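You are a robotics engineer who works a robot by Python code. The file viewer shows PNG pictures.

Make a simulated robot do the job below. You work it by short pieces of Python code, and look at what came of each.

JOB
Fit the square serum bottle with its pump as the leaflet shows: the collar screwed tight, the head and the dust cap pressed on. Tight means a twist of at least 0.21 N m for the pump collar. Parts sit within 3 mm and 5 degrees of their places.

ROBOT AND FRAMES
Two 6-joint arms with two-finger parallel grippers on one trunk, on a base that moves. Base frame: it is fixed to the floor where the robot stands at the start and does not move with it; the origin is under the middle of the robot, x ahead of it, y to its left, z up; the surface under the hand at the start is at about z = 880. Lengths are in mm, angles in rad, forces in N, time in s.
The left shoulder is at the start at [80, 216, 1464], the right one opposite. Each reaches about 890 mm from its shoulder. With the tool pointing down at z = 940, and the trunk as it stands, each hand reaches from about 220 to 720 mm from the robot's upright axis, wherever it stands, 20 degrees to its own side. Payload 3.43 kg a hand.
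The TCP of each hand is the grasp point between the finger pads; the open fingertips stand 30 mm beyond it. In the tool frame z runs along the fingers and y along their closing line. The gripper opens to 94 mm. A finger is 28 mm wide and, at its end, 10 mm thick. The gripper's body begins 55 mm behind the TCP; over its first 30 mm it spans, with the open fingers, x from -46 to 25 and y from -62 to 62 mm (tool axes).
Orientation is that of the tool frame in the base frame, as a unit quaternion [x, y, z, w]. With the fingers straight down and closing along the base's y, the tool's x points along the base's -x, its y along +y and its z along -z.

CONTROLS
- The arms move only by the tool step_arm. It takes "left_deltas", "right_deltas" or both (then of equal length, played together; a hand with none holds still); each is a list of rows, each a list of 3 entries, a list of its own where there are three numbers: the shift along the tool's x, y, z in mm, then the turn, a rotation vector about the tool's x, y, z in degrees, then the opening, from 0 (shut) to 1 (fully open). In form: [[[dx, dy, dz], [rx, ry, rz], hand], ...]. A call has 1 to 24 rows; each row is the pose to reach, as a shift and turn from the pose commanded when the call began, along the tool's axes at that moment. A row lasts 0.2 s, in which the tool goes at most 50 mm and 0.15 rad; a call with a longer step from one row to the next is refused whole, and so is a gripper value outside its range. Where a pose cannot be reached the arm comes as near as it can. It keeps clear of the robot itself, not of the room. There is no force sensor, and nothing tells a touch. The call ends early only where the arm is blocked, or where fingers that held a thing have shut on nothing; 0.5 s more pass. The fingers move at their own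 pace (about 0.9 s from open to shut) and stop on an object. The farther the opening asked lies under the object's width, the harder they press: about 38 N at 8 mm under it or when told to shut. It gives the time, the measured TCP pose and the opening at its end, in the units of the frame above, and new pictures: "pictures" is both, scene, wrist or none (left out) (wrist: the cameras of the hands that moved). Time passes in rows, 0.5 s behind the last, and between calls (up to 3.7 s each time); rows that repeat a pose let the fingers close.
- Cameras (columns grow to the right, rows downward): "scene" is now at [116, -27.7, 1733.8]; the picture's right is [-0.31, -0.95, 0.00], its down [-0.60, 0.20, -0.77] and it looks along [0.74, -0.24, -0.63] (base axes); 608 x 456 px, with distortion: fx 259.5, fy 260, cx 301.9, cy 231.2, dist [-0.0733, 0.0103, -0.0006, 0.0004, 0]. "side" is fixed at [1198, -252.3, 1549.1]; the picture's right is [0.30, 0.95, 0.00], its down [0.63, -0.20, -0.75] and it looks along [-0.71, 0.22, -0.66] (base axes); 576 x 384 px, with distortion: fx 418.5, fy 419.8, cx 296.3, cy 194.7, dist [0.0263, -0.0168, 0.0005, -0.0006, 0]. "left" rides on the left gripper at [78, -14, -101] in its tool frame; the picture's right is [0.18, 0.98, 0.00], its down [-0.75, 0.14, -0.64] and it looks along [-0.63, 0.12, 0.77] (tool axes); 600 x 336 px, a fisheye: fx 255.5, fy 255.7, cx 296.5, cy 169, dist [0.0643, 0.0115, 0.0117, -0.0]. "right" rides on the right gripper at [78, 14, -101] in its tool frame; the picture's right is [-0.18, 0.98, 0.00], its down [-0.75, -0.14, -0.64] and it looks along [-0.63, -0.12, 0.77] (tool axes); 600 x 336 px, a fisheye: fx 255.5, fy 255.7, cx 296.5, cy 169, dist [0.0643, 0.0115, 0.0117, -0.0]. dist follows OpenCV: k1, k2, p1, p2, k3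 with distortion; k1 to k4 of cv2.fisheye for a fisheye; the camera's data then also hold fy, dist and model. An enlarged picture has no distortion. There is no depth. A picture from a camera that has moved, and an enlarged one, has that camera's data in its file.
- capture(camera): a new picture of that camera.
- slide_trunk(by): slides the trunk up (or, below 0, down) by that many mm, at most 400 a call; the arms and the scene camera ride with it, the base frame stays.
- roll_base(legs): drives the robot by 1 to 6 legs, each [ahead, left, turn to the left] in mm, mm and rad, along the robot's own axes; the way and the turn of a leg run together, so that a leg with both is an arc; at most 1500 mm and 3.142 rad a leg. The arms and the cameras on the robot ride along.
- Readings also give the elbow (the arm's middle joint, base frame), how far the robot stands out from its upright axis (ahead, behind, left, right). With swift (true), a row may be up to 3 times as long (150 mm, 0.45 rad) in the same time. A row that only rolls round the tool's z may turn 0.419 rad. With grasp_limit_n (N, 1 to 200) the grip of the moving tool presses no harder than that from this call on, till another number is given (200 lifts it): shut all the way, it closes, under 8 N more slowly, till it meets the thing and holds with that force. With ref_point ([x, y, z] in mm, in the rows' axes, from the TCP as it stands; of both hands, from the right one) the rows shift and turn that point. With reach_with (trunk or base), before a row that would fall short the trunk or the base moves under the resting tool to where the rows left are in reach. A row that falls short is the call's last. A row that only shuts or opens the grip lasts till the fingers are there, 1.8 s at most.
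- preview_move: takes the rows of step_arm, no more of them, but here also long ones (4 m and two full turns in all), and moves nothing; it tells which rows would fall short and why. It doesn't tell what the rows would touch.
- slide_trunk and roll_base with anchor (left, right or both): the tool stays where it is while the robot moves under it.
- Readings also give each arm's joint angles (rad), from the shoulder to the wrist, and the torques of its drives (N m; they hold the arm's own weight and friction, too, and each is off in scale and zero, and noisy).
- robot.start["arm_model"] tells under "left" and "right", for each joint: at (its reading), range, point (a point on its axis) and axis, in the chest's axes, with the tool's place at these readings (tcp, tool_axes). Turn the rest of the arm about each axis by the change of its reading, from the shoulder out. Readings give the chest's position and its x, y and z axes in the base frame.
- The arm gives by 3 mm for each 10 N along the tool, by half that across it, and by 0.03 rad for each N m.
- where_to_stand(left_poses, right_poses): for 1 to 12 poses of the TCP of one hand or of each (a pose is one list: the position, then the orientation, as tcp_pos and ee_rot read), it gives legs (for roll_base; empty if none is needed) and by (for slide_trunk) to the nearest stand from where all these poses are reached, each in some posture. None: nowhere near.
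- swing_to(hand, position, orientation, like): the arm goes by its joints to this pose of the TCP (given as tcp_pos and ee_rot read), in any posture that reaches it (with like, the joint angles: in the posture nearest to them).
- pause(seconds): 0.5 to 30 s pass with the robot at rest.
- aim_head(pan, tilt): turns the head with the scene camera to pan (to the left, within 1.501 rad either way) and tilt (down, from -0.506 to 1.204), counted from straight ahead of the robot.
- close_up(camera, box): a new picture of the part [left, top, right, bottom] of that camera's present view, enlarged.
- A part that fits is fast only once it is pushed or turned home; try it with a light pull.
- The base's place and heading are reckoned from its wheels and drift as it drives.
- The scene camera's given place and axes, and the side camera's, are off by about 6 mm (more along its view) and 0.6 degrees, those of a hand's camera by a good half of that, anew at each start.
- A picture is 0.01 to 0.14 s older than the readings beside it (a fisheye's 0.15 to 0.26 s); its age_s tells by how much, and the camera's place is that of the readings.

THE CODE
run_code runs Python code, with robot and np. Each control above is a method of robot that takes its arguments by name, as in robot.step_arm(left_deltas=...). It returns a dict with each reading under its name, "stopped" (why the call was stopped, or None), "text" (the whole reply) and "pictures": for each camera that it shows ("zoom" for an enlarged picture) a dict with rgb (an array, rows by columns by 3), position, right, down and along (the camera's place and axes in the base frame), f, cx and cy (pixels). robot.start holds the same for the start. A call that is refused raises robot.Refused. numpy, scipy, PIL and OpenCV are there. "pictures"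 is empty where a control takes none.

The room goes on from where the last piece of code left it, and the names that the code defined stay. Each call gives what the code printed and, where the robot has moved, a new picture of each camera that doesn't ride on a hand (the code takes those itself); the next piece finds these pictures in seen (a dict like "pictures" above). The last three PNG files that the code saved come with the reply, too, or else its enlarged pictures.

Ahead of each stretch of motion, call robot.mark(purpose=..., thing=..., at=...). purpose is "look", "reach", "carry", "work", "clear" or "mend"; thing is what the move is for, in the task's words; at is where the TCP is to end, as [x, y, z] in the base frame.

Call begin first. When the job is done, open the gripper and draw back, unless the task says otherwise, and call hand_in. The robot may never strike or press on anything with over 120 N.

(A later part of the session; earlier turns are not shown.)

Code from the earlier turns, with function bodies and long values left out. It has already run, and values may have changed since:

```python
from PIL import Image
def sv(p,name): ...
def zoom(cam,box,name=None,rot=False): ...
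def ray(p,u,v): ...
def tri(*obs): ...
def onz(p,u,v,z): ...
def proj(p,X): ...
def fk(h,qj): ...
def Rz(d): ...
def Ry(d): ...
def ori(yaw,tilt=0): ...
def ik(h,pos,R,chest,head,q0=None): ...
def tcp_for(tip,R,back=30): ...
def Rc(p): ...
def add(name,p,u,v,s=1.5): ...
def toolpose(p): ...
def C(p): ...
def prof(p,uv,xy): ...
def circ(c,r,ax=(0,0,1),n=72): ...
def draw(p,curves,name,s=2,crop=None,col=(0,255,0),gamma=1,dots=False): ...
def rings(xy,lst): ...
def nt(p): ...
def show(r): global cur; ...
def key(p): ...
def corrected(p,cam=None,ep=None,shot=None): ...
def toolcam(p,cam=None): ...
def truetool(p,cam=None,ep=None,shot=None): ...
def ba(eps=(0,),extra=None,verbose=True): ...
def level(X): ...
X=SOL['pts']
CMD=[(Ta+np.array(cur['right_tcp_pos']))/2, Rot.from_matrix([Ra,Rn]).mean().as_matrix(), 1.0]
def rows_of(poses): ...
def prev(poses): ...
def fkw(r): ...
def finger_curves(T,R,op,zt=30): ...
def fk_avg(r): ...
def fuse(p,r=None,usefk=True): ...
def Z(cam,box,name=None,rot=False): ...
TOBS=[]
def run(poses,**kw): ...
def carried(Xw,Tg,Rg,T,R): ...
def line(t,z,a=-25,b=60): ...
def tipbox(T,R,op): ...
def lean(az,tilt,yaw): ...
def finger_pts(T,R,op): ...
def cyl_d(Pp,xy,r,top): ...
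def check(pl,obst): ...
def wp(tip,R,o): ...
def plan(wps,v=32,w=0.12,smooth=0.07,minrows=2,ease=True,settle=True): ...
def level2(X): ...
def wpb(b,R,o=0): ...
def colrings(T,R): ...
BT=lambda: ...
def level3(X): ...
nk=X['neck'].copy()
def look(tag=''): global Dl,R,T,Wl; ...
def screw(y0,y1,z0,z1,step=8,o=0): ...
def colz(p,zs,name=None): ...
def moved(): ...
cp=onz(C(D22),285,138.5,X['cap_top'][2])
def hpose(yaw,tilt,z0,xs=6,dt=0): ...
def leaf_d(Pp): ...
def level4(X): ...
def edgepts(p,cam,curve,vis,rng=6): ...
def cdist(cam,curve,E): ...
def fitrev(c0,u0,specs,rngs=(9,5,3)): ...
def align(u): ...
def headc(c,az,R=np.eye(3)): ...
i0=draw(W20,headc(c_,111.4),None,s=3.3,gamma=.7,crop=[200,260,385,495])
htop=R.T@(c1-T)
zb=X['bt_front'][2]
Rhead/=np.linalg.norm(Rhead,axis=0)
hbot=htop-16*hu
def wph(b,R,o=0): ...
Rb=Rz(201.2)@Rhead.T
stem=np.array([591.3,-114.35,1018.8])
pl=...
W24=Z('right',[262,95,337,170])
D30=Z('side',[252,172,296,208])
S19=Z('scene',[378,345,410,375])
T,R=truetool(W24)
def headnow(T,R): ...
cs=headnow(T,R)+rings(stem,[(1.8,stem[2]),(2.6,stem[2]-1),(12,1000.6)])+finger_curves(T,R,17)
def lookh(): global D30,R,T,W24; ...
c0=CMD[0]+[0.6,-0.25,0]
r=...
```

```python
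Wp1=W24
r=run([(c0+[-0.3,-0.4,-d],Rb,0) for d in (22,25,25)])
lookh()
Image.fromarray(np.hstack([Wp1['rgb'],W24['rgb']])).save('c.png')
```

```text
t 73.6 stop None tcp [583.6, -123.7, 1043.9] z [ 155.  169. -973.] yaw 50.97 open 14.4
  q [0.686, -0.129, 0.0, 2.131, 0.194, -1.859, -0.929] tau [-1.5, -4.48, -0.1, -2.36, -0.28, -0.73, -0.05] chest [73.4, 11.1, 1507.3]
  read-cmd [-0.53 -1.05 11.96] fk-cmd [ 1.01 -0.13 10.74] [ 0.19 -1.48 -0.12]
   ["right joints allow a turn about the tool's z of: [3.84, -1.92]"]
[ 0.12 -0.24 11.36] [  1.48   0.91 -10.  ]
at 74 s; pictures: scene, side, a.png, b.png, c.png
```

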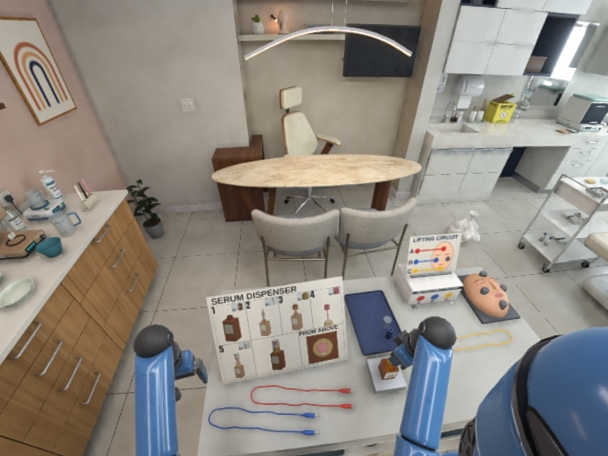

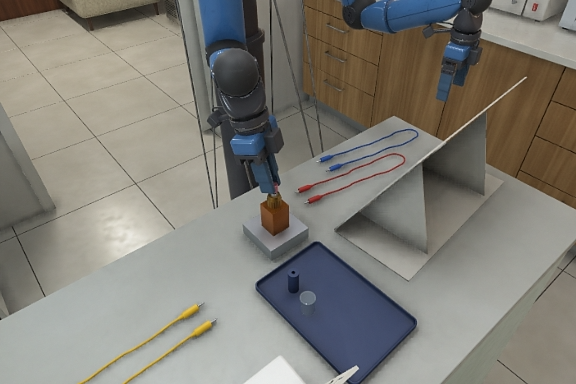

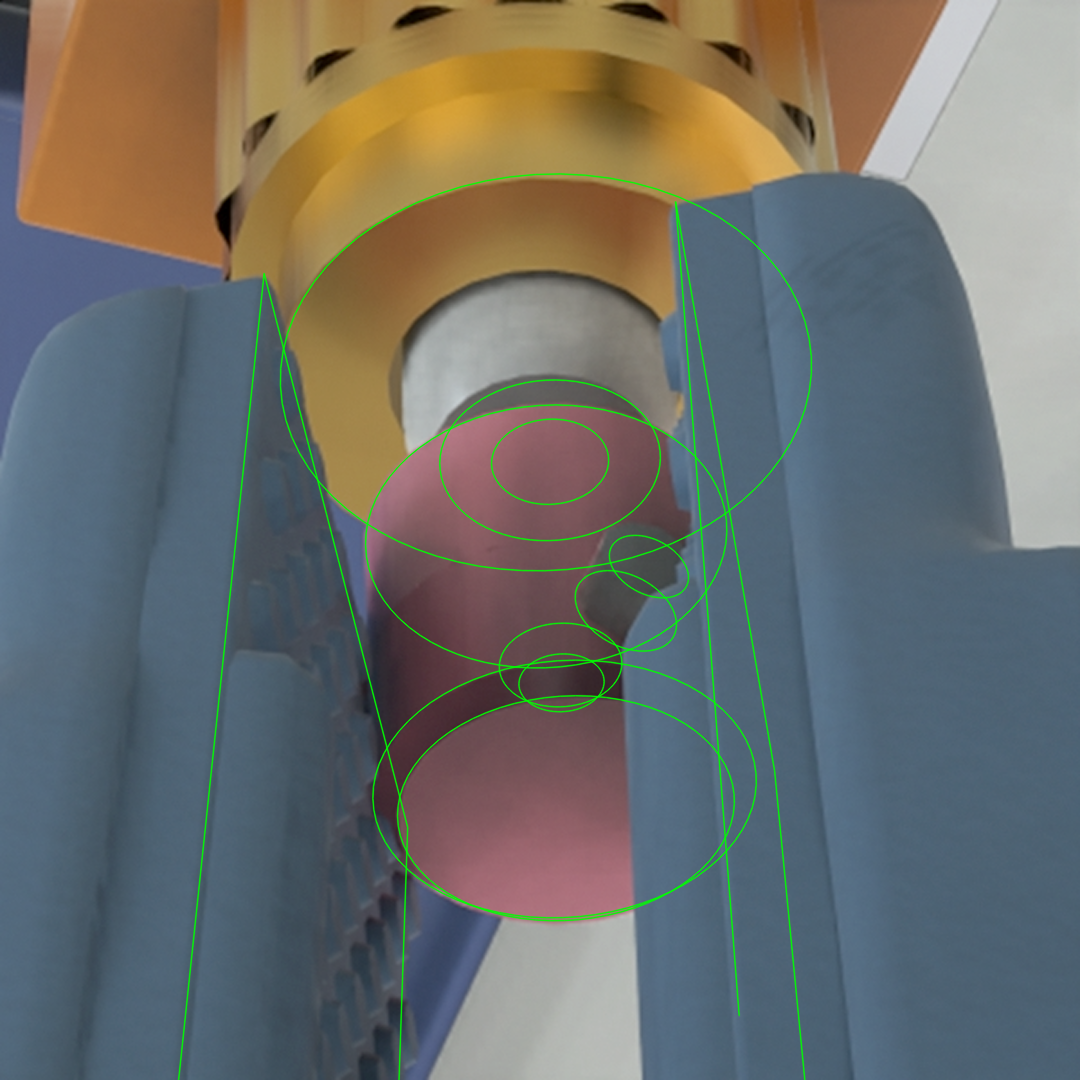

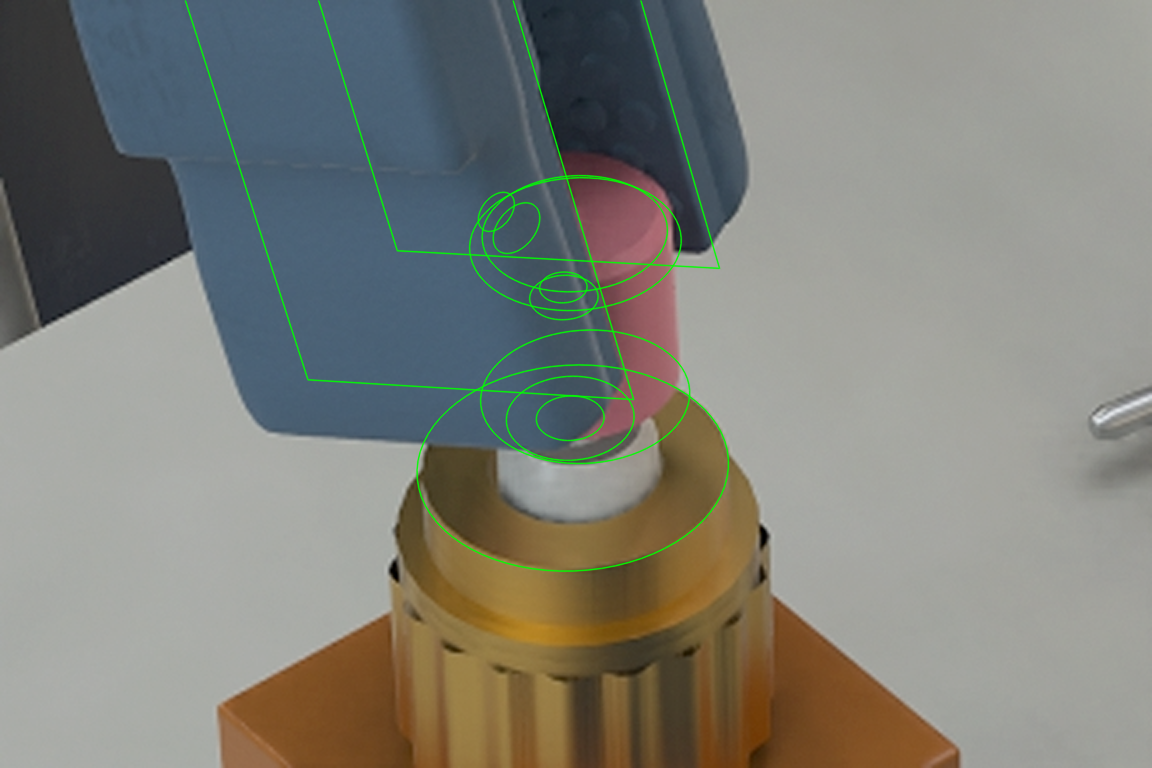

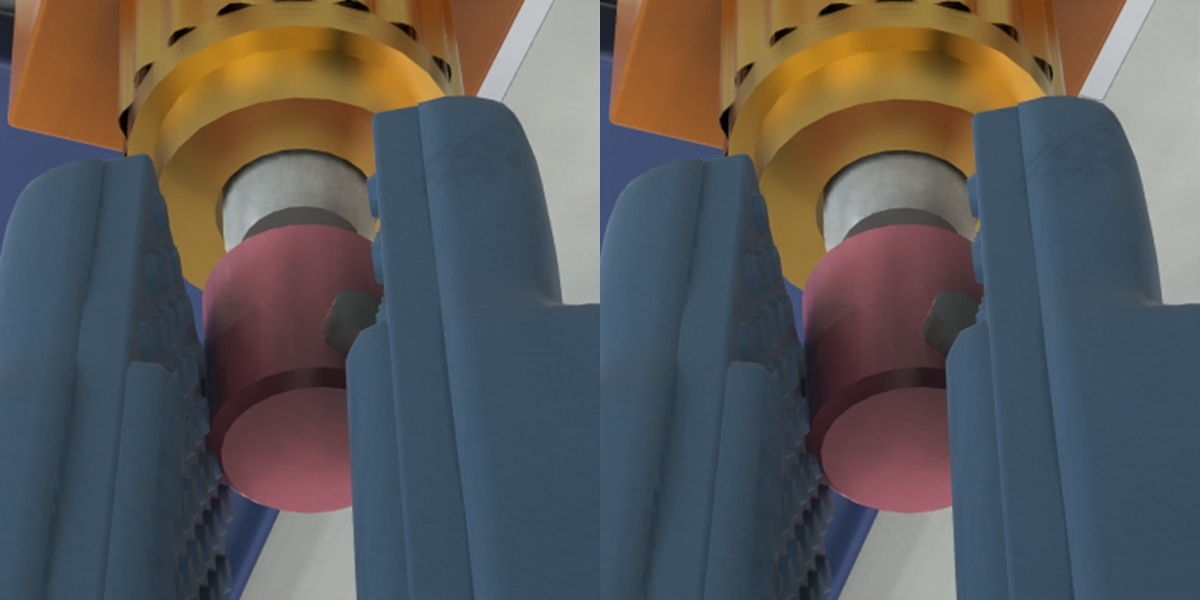

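```python
Wp1=W24; Dp1=D30
r=run([(c0+[0,-0.2,-d],Rb,0) for d in (17,11,8.5,8.5)])
lookh()
Image.fromarray(np.hstack([Wp1['rgb'],W24['rgb']])).save('a.png')
Image.fromarray(np.hstack([Dp1['rgb'],D30['rgb']])).save('b.png')
```

```text
t 74.6 stop None tcp [584.1, -120.3, 1046.3] z [ 132.  162. -978.] yaw 50.86 open 14.4
  q [0.675, -0.117, 0.0, 2.138, 0.187, -1.897, -0.915] tau [0.21, 3.88, 0.81, 4.87, 0.34, 0.26, -0.13] chest [76.8, 11.7, 1505.8]
  read-cmd [-0.33  2.15 -2.14] fk-cmd [-0.86  1.6  -0.95] [-0.13 -0.25 -0.07]
   ["right joints allow a turn about the tool's z of: [3.84, -2.094]"]
[-0.71  1.89 -1.33] [ 0.14  3.03 -6.43]
at 75 s; pictures: scene, side, a.png, b.png
```

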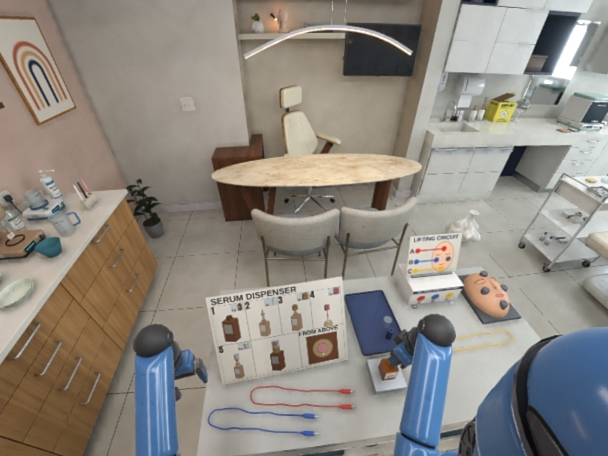

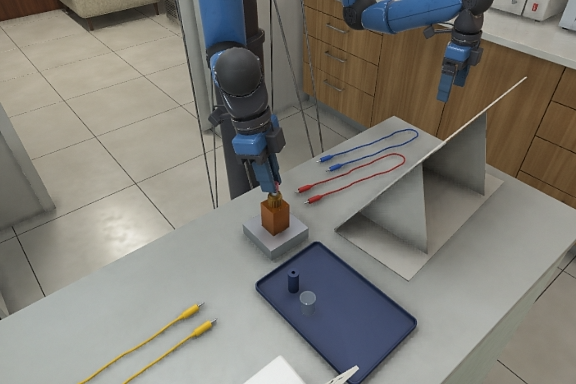

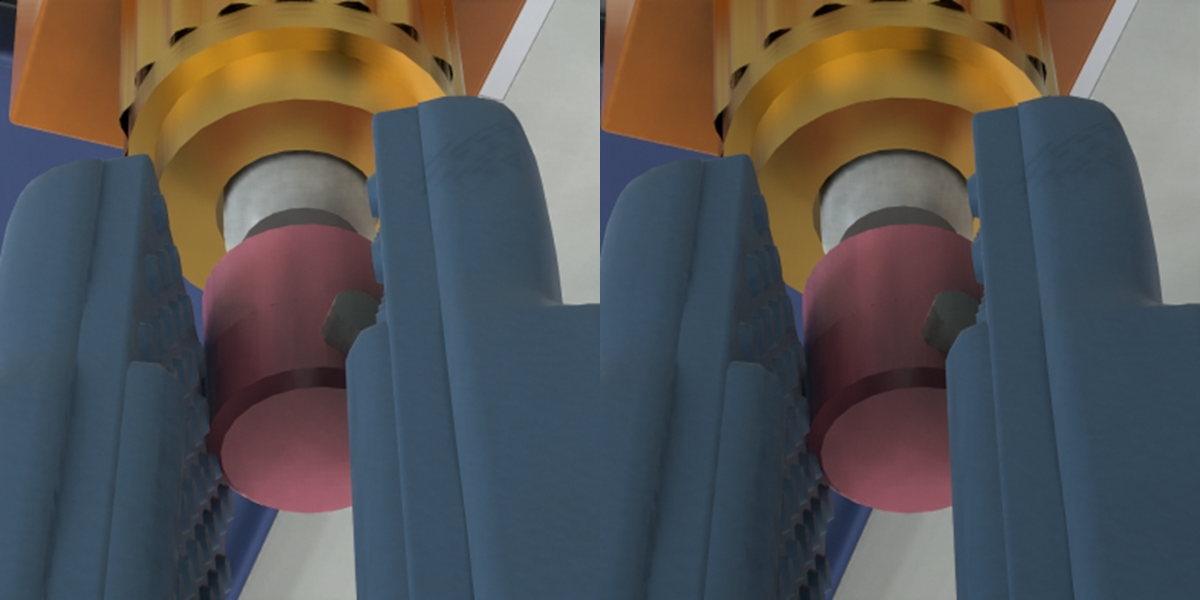

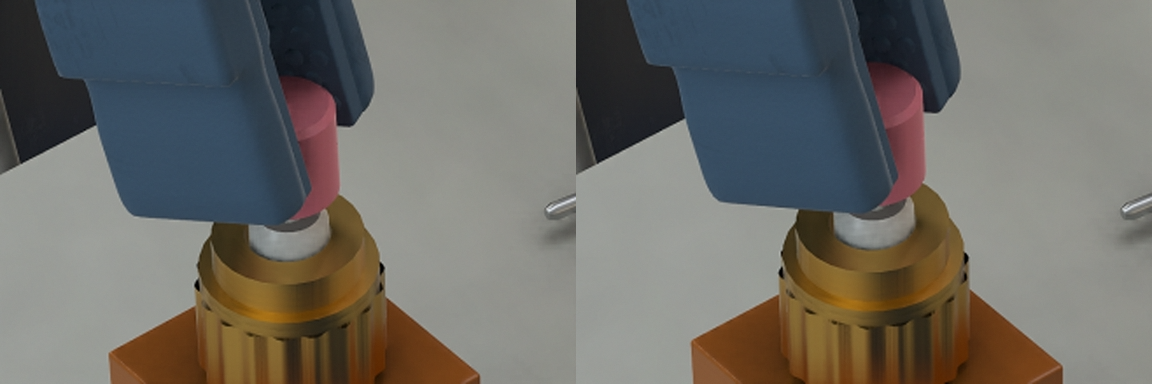

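```python
pd=c0+[0.2,-1.7,-11.5]
r=run([(c0+[0.1,-1.0,-10.5],Rb,0),(pd,Rb,0)])
robot.mark(purpose='clear',thing='pump head',at=[float(x) for x in pd])
r=run([(pd,Rb,0.45)])
W25=Z('right',[245,60,360,175],'c.png')
Rk=ori(10,11)
tip0=CMD[0]+30*Rb[:,2]
pl=plan([wp(tip0+[10,5,24],ori(47,12.3),0.45),wp([680,-108,1032],ori(32,12),0.45),wp([*cp[:2],952],ori(14,11),0.45),wp([*cp[:2],901],Rk,0.45)],v=26,w=0.12,smooth=.035)
pl.append(pl[-1])
check(pl,[(stem,10.5,1026.5),(nk,15,1001),(cp,15,920),(X['sleeve_top']+[0,-4.5,0],10.5,934)]); prev(pl)
```

```text
t 75.2 stop None tcp [585.7, -121.4, 1044.8] z [ 133.  165. -977.] yaw 50.87 open 14.4
  q [0.681, -0.117, 0.0, 2.131, 0.187, -1.89, -0.922] tau [-0.49, 4.37, 0.92, 4.97, 0.41, 0.32, -0.1] chest [77.1, 11.5, 1505.9]
  read-cmd [ 1.07  2.55 -0.64] fk-cmd [-0.27  1.18 -0.09] [-0.15 -0.31 -0.09]
   ["right joints allow a turn about the tool's z of: [3.84, -2.094]"]
t 76.1 stop None tcp [585.6, -121.5, 1044.6] z [ 133.  165. -977.] yaw 50.87 open 42.7
  q [0.681, -0.117, 0.0, 2.129, 0.187, -1.89, -0.922] tau [-0.71, 3.09, 0.6, 4.41, 0.26, 0.11, -0.01] chest [76.8, 11.5, 1506.0]
  read-cmd [ 0.97  2.45 -0.84] fk-cmd [-0.46  1.21 -0.77] [-0.14 -0.2  -0.09]
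   ["right joints allow a turn about the tool's z of: [3.84, -2.094]"]
[ 592.23 -117.17 1024.55] step 9 0.025 o 0.45 [8, 22, 182, 137]
[ 604.43 -113.86 1037.42] step 18 0.060 o 0.45 [8, 33, 181, 138]
[ 629.25 -111.68 1037.05] step 25 0.084 o 0.45 [10, 33, 164, 124]
[ 655.42 -109.78 1034.44] step 26 0.084 o 0.45 [30, 40, 146, 111]
[ 680.62 -108.32 1029.39] step 26 0.083 o 0.45 [54, 57, 130, 100]
[ 702.27 -108.37 1015.39] step 26 0.062 o 0.45 [73, 74, 108, 83]
[ 723.26 -108.73  999.73] step 26 0.062 o 0.45 [60, 85, 87, 64]
[ 744.23 -109.09  984.07] step 26 0.062 o 0.45 [48, 72, 68, 47]
[ 765.16 -109.45  968.4 ] step 26 0.062 o 0.45 [49, 65, 49, 35]
[ 783.28 -109.79  951.34] step 25 0.062 o 0.45 [59, 66, 31, 33]
[ 787.06 -109.83  927.11] step 25 0.037 o 0.45 [63, 60, 9, 31]
[ 787.08 -109.83  908.12] step 19 0.026 o 0.45 [57, 60, 6, 27]
[ 787.08 -109.83  901.57] step 7 0.009 o 0.45 [56, 60, 6, 27]
[ 787.08 -109.83  901.  ] step 1 0.001 o 0.45 [56, 60, 6, 27]
[ 787.08 -109.83  901.  ] step 0 0.000 o 0.45 [56, 60, 6, 27]
15 rows: every row is in reach
at 76 s; pictures: scene, side, c.png
```

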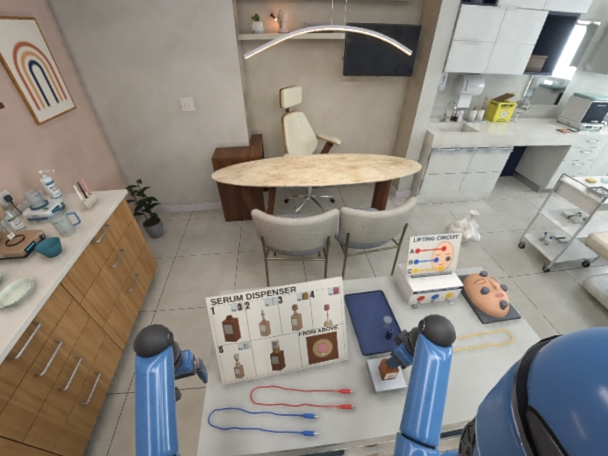

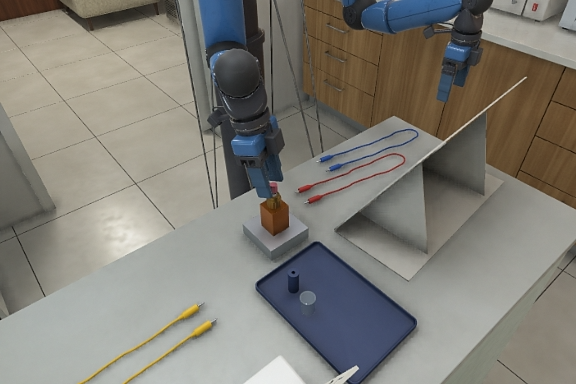

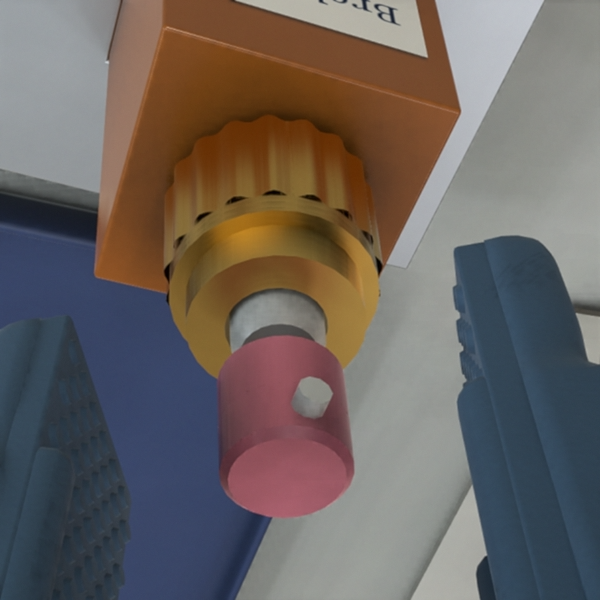

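```python
T,R=truetool(W25)
Bw={k:onz(C(W25),*uv,zb) for k,uv in dict(bt_right=(161.5,25),bt_front=(461,112),bt_back=(94.5,276)).items()}
print({k:v-X[k] for k,v in Bw.items()}); d=Bw['bt_front']-Bw['bt_right']; d2=Bw['bt_back']-Bw['bt_right']; print('heading',np.degrees(np.arctan2(d[1],d[0]))-90,np.degrees(np.arctan2(d2[1],d2[0])))
D31=Z('side',[256,176,292,206])
c0h=onz(C(W25),287,478,1025.8)
c2,u2=fitrev(c0h,[0,0,1],[(W25,C(W25),7,0,lambda u,v:True),(W25,C(W25),8,16,lambda u,v:v<375)],rngs=(5,3))
print(c0h,c2,np.degrees(u2[:2]))
i1=draw(W25,headc(c2,201.2,align(u2)),None,s=3.5,gamma=.7,crop=[195,315,380,535])
Image.fromarray(np.hstack([i0[:760],i1[:760]])).save('a.png')
draw(D31,headc(c0h,201.2)+rings(stem,[(12,1000.6)]),'b.png');
```

```text
{'bt_right': array([ 0.68, -0.24, -0.03]), 'bt_front': array([0.29, 0.1 , 0.  ]), 'bt_back': array([ 0.81, -0.06, -0.12])}
heading 21.87311679524082 22.354069609226343
fit n [110, 52] rms px 0.5780450077827718
[ 592.35 -113.77 1025.8 ] [ 591.55 -114.57 1026.98] [-0.29  0.24]
at 76 s; pictures: a.png, b.png
```

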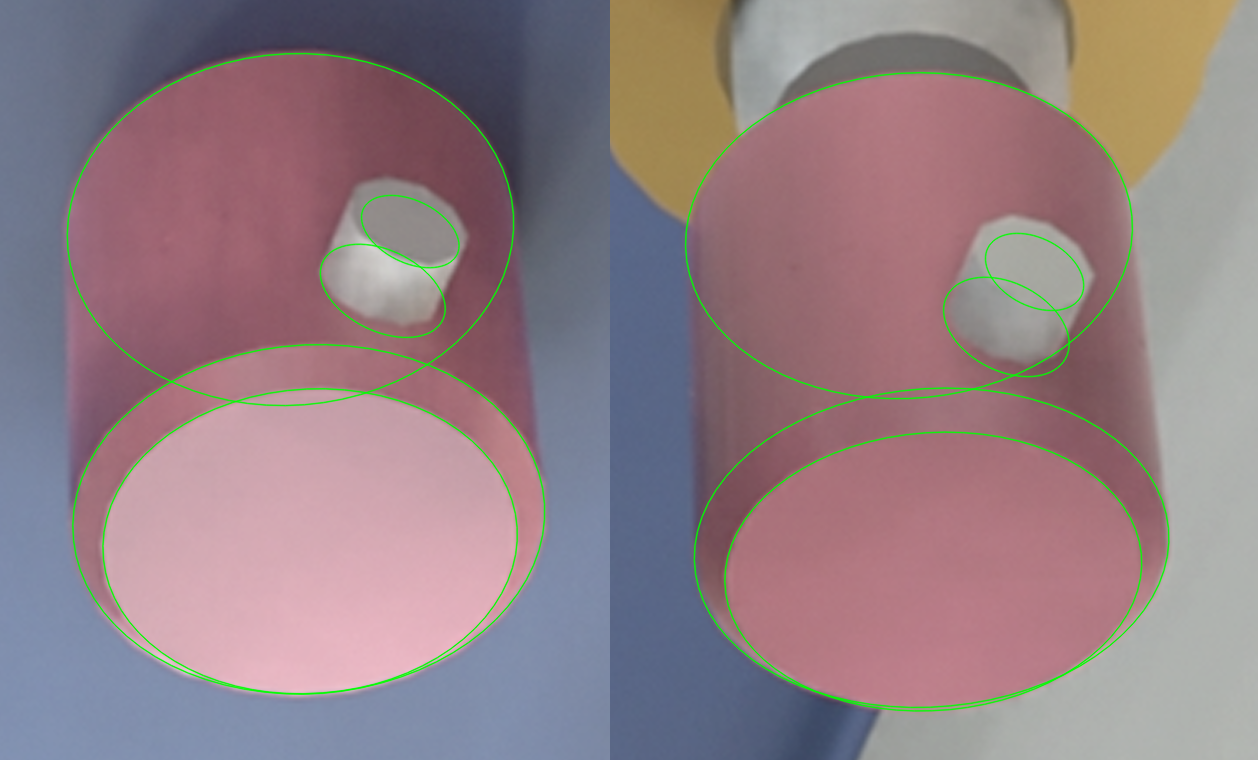

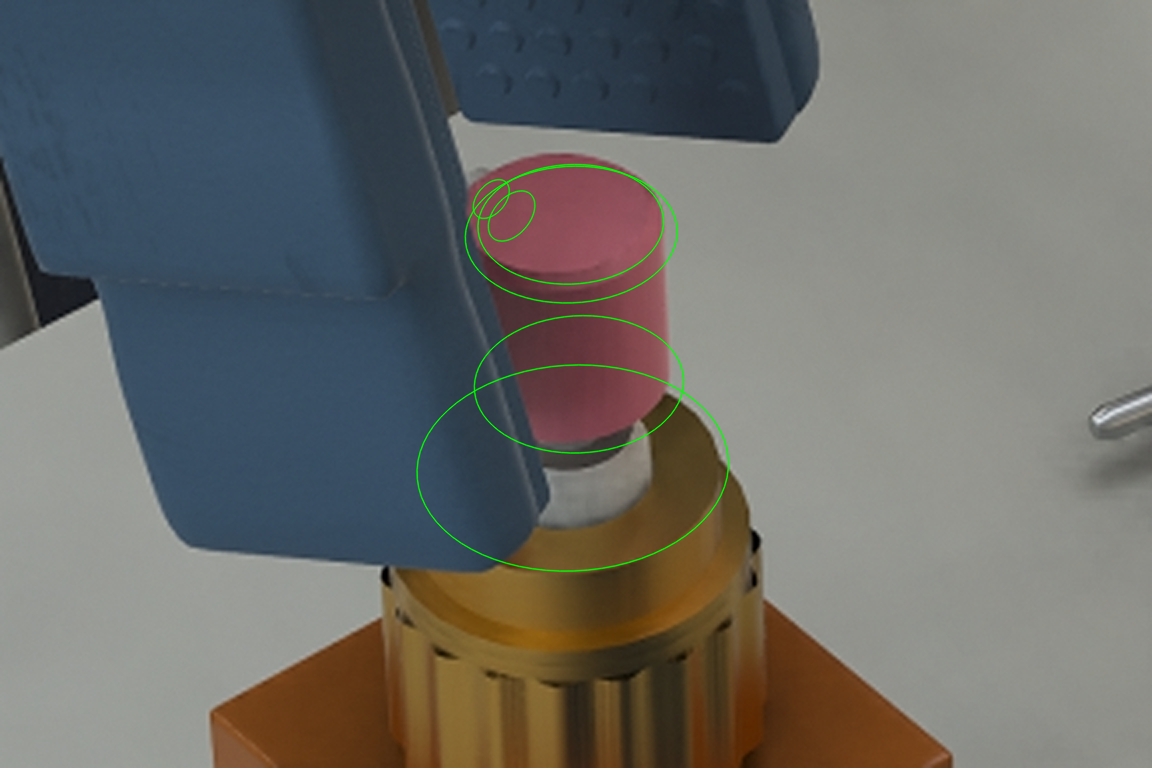

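```python
CMD[0]=CMD[0]+[-0.3,0.2,-0.6]
tip0=CMD[0]+30*Rb[:,2]
pl=plan([wp(tip0+[8,5,27],ori(47,12.3),0.45),wp([680,-108,1034],ori(32,12),0.45),wp([*cp[:2],952],ori(14,11),0.45),wp([*cp[:2],901],Rk,0.45)],v=26,w=0.12,smooth=.035)
pl.append(pl[-1])
robot.mark(purpose='reach',thing='dust cap',at=[float(x) for x in pl[-1][0]])
r=run(pl)
W26=Z('right',[235,60,365,190]); D32=Z('side',[284,278,332,320]); D33=Z('side',[252,176,296,215],'c.png')
T,R=truetool(W26); print(T-CMD[0],R.T@(cp-T))
def capc(c,u=(0,0,1)):
    c=np.array(c);u=np.array(u); return [circ(c,13.8,u),circ(c-35*u,14.7,u)]
cs=capc(cp)+finger_curves(T,R,cur['right_opening']+2.2)
draw(W26,cs,'a.png',s=1.7,gamma=.8,dots=True); draw(D32,cs,'b.png',gamma=.8,dots=True);
```

```text
t 79.4 stop None tcp [782.7, -110.8, 931.2] z [ 187.   33. -982.] yaw 10.14 open 42.7
  q [0.562, 0.372, 0.0, 1.157, 0.03, -1.339, -0.166] tau [-0.66, 9.8, 0.12, 5.46, 0.17, 0.26, -0.03] chest [77.0, 11.6, 1505.9]
  read-cmd [1.26 0.02 0.75] fk-cmd [ 0.3  -0.5   1.09] [-0.09 -0.05  0.21]
   ["right joints allow a turn about the tool's z of: [3.142, -2.793]"]
[ 0.81 -0.45  0.95] [-2.65  0.59 12.58]
at 79 s; pictures: scene, side, c.png, a.png, b.png
```

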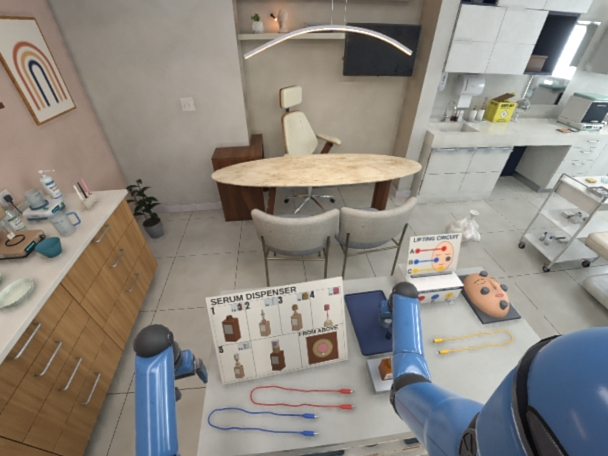

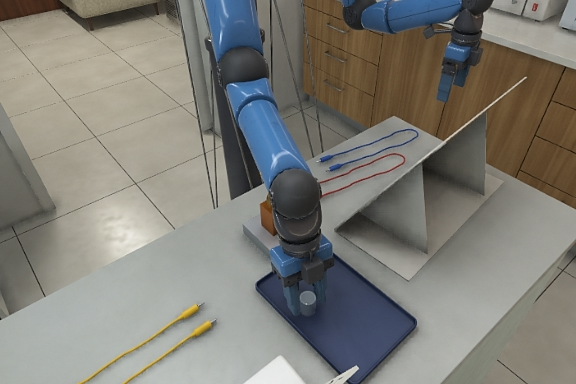

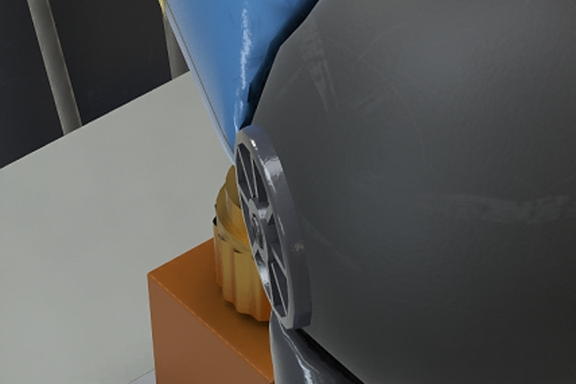

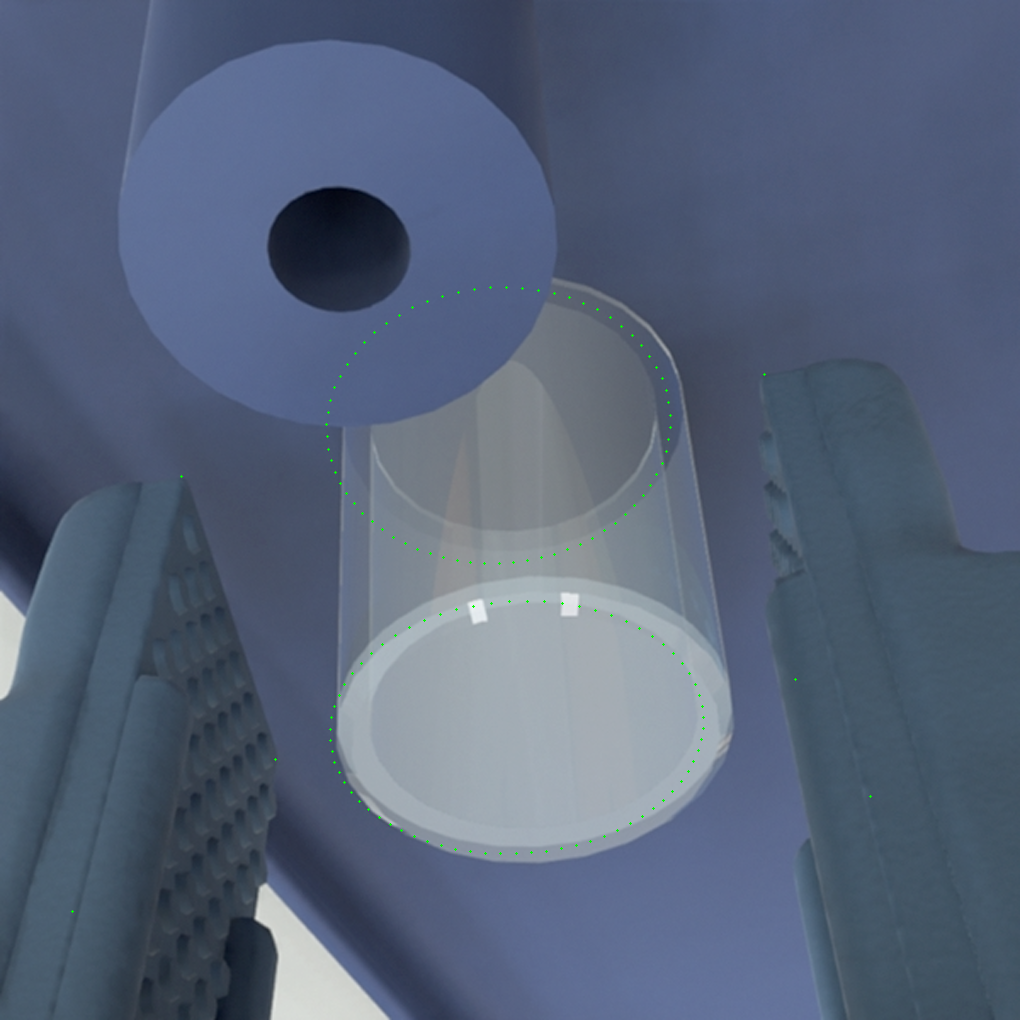

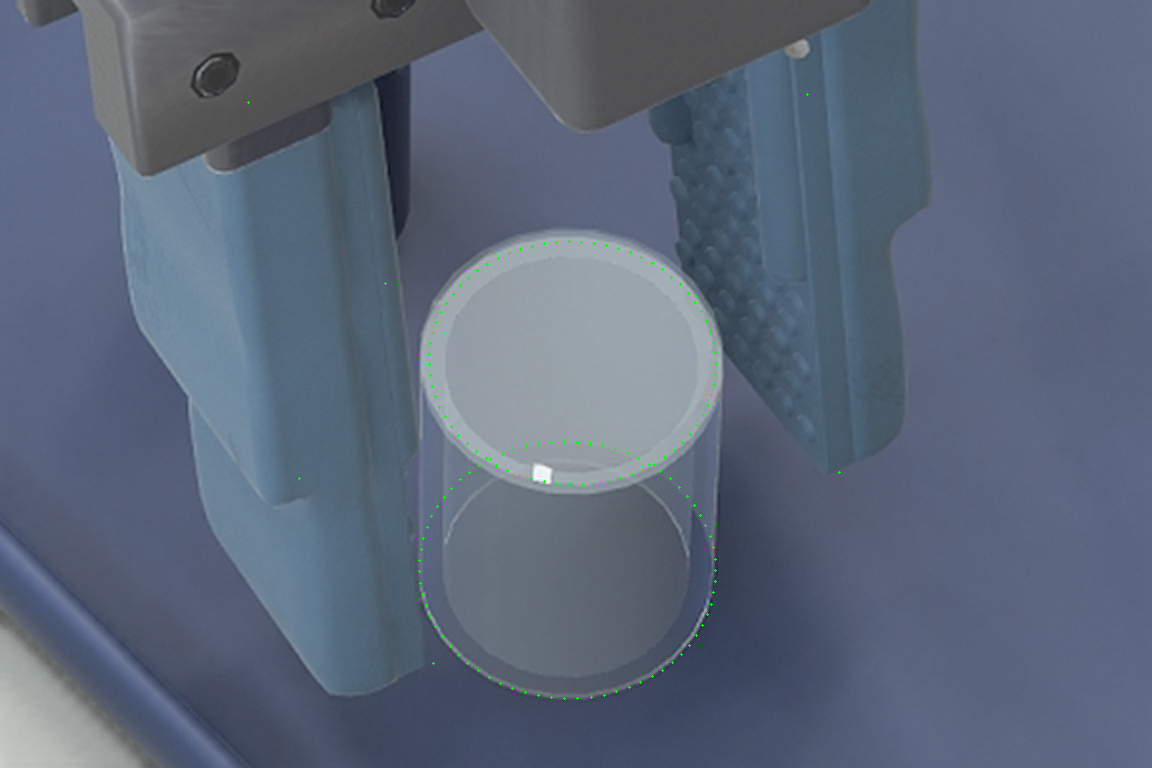

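```python
g=CMD[0]+Rk@[0,1.6,0]+[-0.3,0,-0.3]
r=run([(g,Rk,0.45),(g,Rk,0)],grasp_limit_n=30)
W27=Z('right',[235,60,365,190]); D34=Z('side',[284,278,332,320])
T,R=truetool(W27); print(T-CMD[0],R.T@(cp-T))
cs=capc(cp)+finger_curves(T,R,cur['right_opening']+2.2)
draw(W27,cs,'a.png',s=1.7,gamma=.8,dots=True); draw(D34,cs,'b.png',gamma=.8,dots=True);
```

```text
t 80.5 stop None tcp [781.3, -109.5, 930.4] z [ 187.   33. -982.] yaw 10.14 open 28.3
  q [0.559, 0.37, 0.0, 1.159, 0.03, -1.339, -0.162] tau [-0.74, 10.08, 0.61, 5.03, 0.17, 0.19, 0.05] chest [76.9, 11.4, 1506.0]
  read-cmd [ 0.43 -0.25  0.25] fk-cmd [ 0.19 -0.52  1.03] [-0.05 -0.04  0.15]
   ["right joints allow a turn about the tool's z of: [3.142, -2.793]"]
[ 0.39 -0.25  1.05] [-3.35 -1.35 12.52]
at 81 s; pictures: scene, side, a.png, b.png
```

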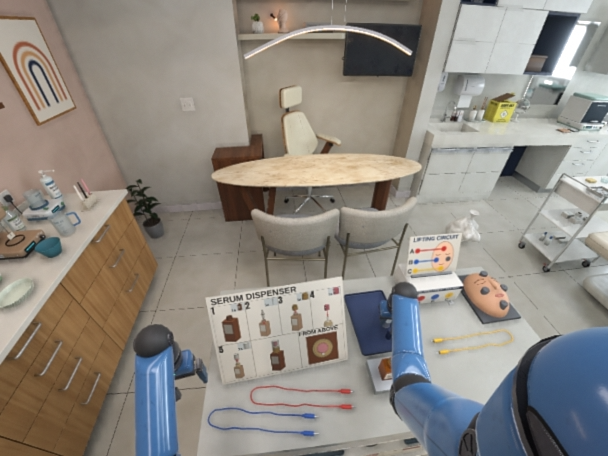

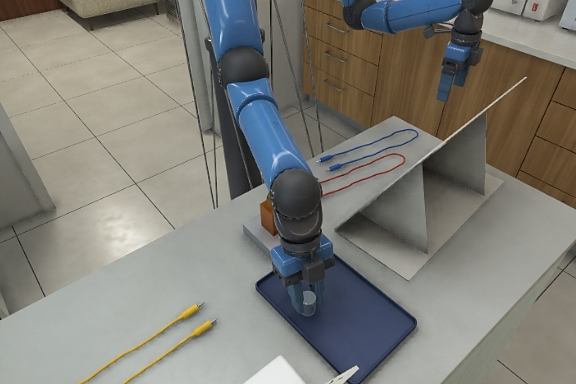

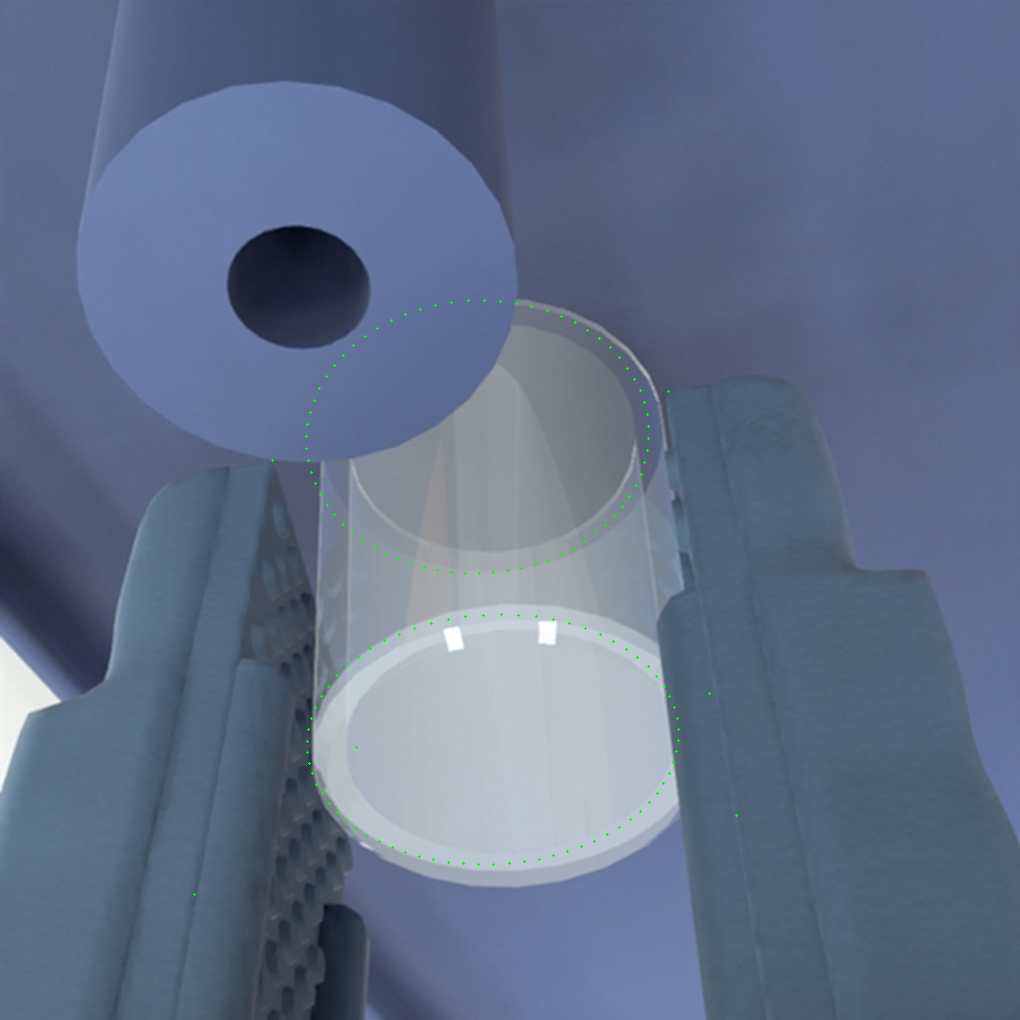

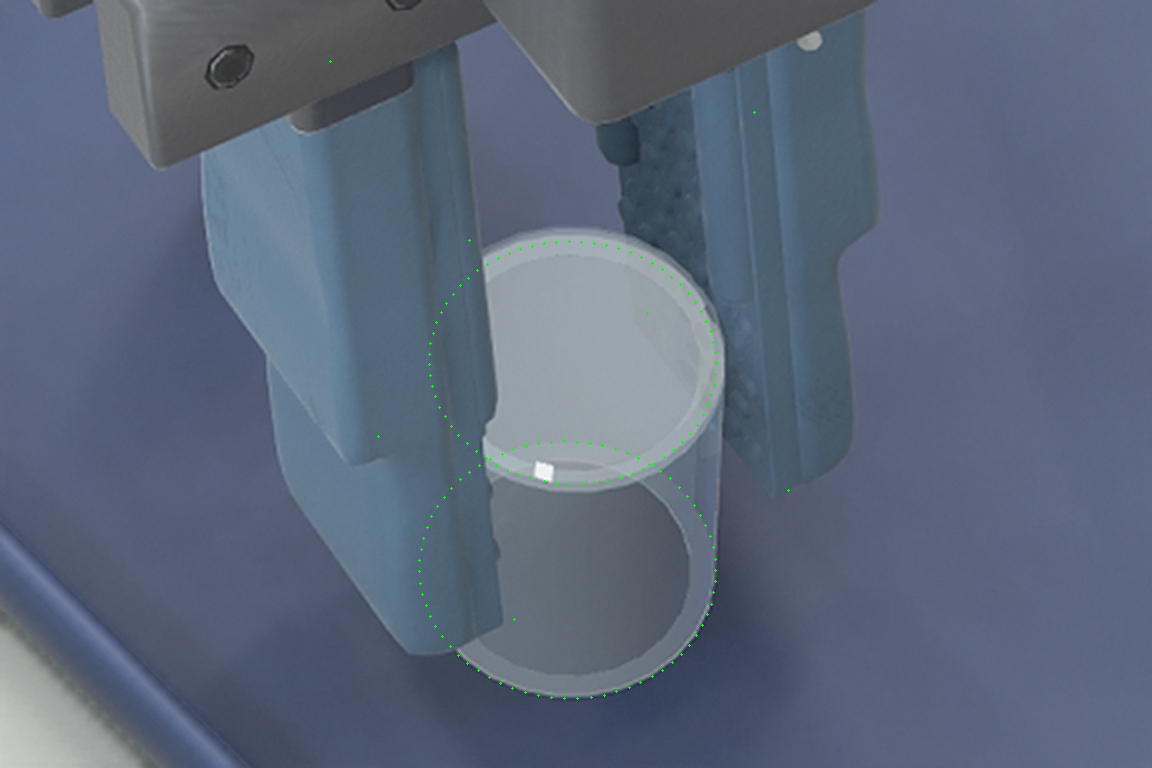

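```python
hy=28.3/2+1.1
for p,uv,xt in [(D34,(251,311),(-14,-hy,29.8)),(D34,(388.5,247.5),(-14,hy,29.8))]: TOBS.append((xt,p,W27,*uv,1.5))
add('cap2',W27,301.8,441.5); add('cap2',D34,287,179.5); add('cap2b',W27,290,257); add('cap2b',D34,284.5,284)
ba(extra=level4,verbose=False); print(X['cap2'],X['cap2b'],X['neck'])
T,R=truetool(W27); ktop=R.T@(X['cap2']-T); kbot=R.T@(X['cap2b']-T); print(T-CMD[0],ktop,kbot)
ku=R.T@np.array([0,0,1.]); KH=np.linalg.norm(ktop-kbot)
def wpk(b,R,o=0): return (np.array(b)-R@kbot,R,o)
ax0=np.array([591.3,-114.55])
b0=CMD[0]+Rk@kbot
pl=plan([wpk(b0+[-3,0,62],Rk),wpk([690,-111,1025],Rk),wpk([ax0[0]+3,ax0[1]+1.3,1046],Rk),wpk([ax0[0],ax0[1]+1.3,1028],Rk)],v=27,smooth=.028)
pl.append(pl[-1])
for p,R_,o_ in pl: print(p+R_@kbot, ik('right',p,R_,np.array([77,11,1506]),33.15,q0=cur['right_joint angles'])[0][5])
prev(pl)
```

```text
[ 787.03 -109.28  919.72] [ 786.69 -109.32  883.78] [ 591.09 -114.43  989.14]
[ 0.45 -1.14  0.85] [-3.56  0.09 12.18] [ 3.64  0.15 47.39]
[ 785.75 -108.15  892.72] -1.3740819946987708
[ 784.69 -108.15  914.73] -1.447993550146969
[ 781.98 -108.19  940.96] -1.534338145786707
[ 765.29 -108.7   960.33] -1.6158843155293297
[ 744.86 -109.32  977.88] -1.6922973072219794
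[ 724.43 -109.95  995.43] -1.7653206028345128
[ 703.99 -110.57 1012.96] -1.8361138687658682
[ 681.56 -111.19 1026.51] -1.8948136766596577
[ 655.4  -111.81 1032.59] -1.9301709212694764
[ 629.1  -112.43 1038.36] -1.9605582468178073
[ 603.33 -113.04 1043.33] -1.9837763754937392
[ 592.83 -113.24 1034.78] -1.9548665995298087
[ 591.41 -113.25 1028.56] -1.9332374437468232
[ 591.3  -113.25 1028.  ] -1.931300071201283
[ 591.3  -113.25 1028.  ] -1.931300071201283
15 rows: every row is in reach
at 81 s; pictures: scene, side
```

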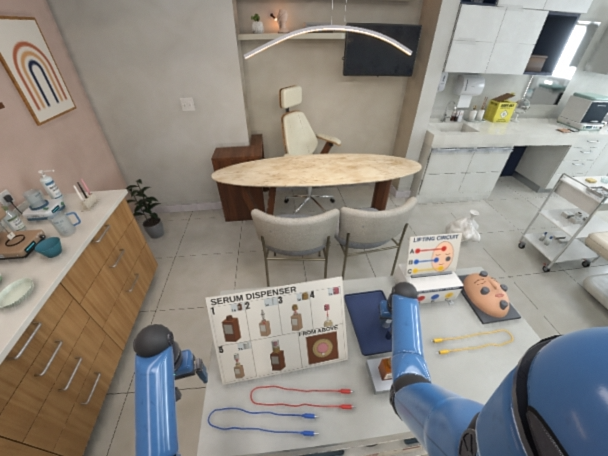

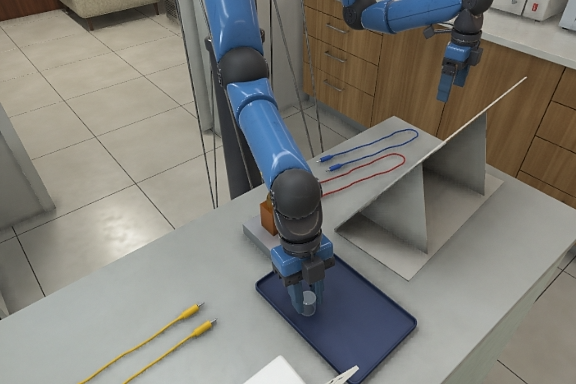

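```python
robot.mark(purpose='carry',thing='dust cap',at=[float(x) for x in wpk([*ax0,995],Rk)[0]])
r=run(pl)
def lookk():
    global W28,D35,T,R
    W28=Z('right',[232,45,368,181]); D35=Z('side',[246,168,302,218])
    T,R=truetool(W28); print('true-cmd',T-CMD[0],'cap bottom',T+R@kbot)
    u=R@ku; cs=[circ(T+R@ktop,13.9,u),circ(T+R@kbot,14.7,u)]+rings(ax0,[(12,1000.6),(7,1026.5)])
    fc=[np.concatenate([np.linspace(c[i],c[i+1],12) for i in range(3)]) for c in finger_curves(T,R,cur['right_opening']+2.2)]
    draw(W28,cs,'a.png',s=1.8,gamma=.9,dots=True); draw(D35,cs+fc,'b.png',s=3,gamma=.8,dots=True,crop=[120,0,460,384])
lookk()
S20=Z('scene',[376,342,412,378],'c.png')
```

```text
t 83.6 stop None tcp [585.7, -114.0, 1075.5] z [ 187.   33. -982.] yaw 10.14 open 28.3
  q [0.56, -0.115, 0.0, 2.236, 0.03, -1.93, -0.147] tau [-0.55, 3.05, 0.24, 4.7, 0.14, 0.23, 0.05] chest [77.1, 11.5, 1506.0]
  read-cmd [-0.24  0.35  0.28] fk-cmd [-0.73  0.25  0.94] [-0.13 -0.09  0.22]
   ["right joints allow a turn about the tool's z of: [3.142, -2.793]"]
true-cmd [-0.43 -0.07  0.65] cap bottom [ 590.88 -113.39 1028.65]
at 84 s; pictures: scene, side, a.png, b.png, c.png
```

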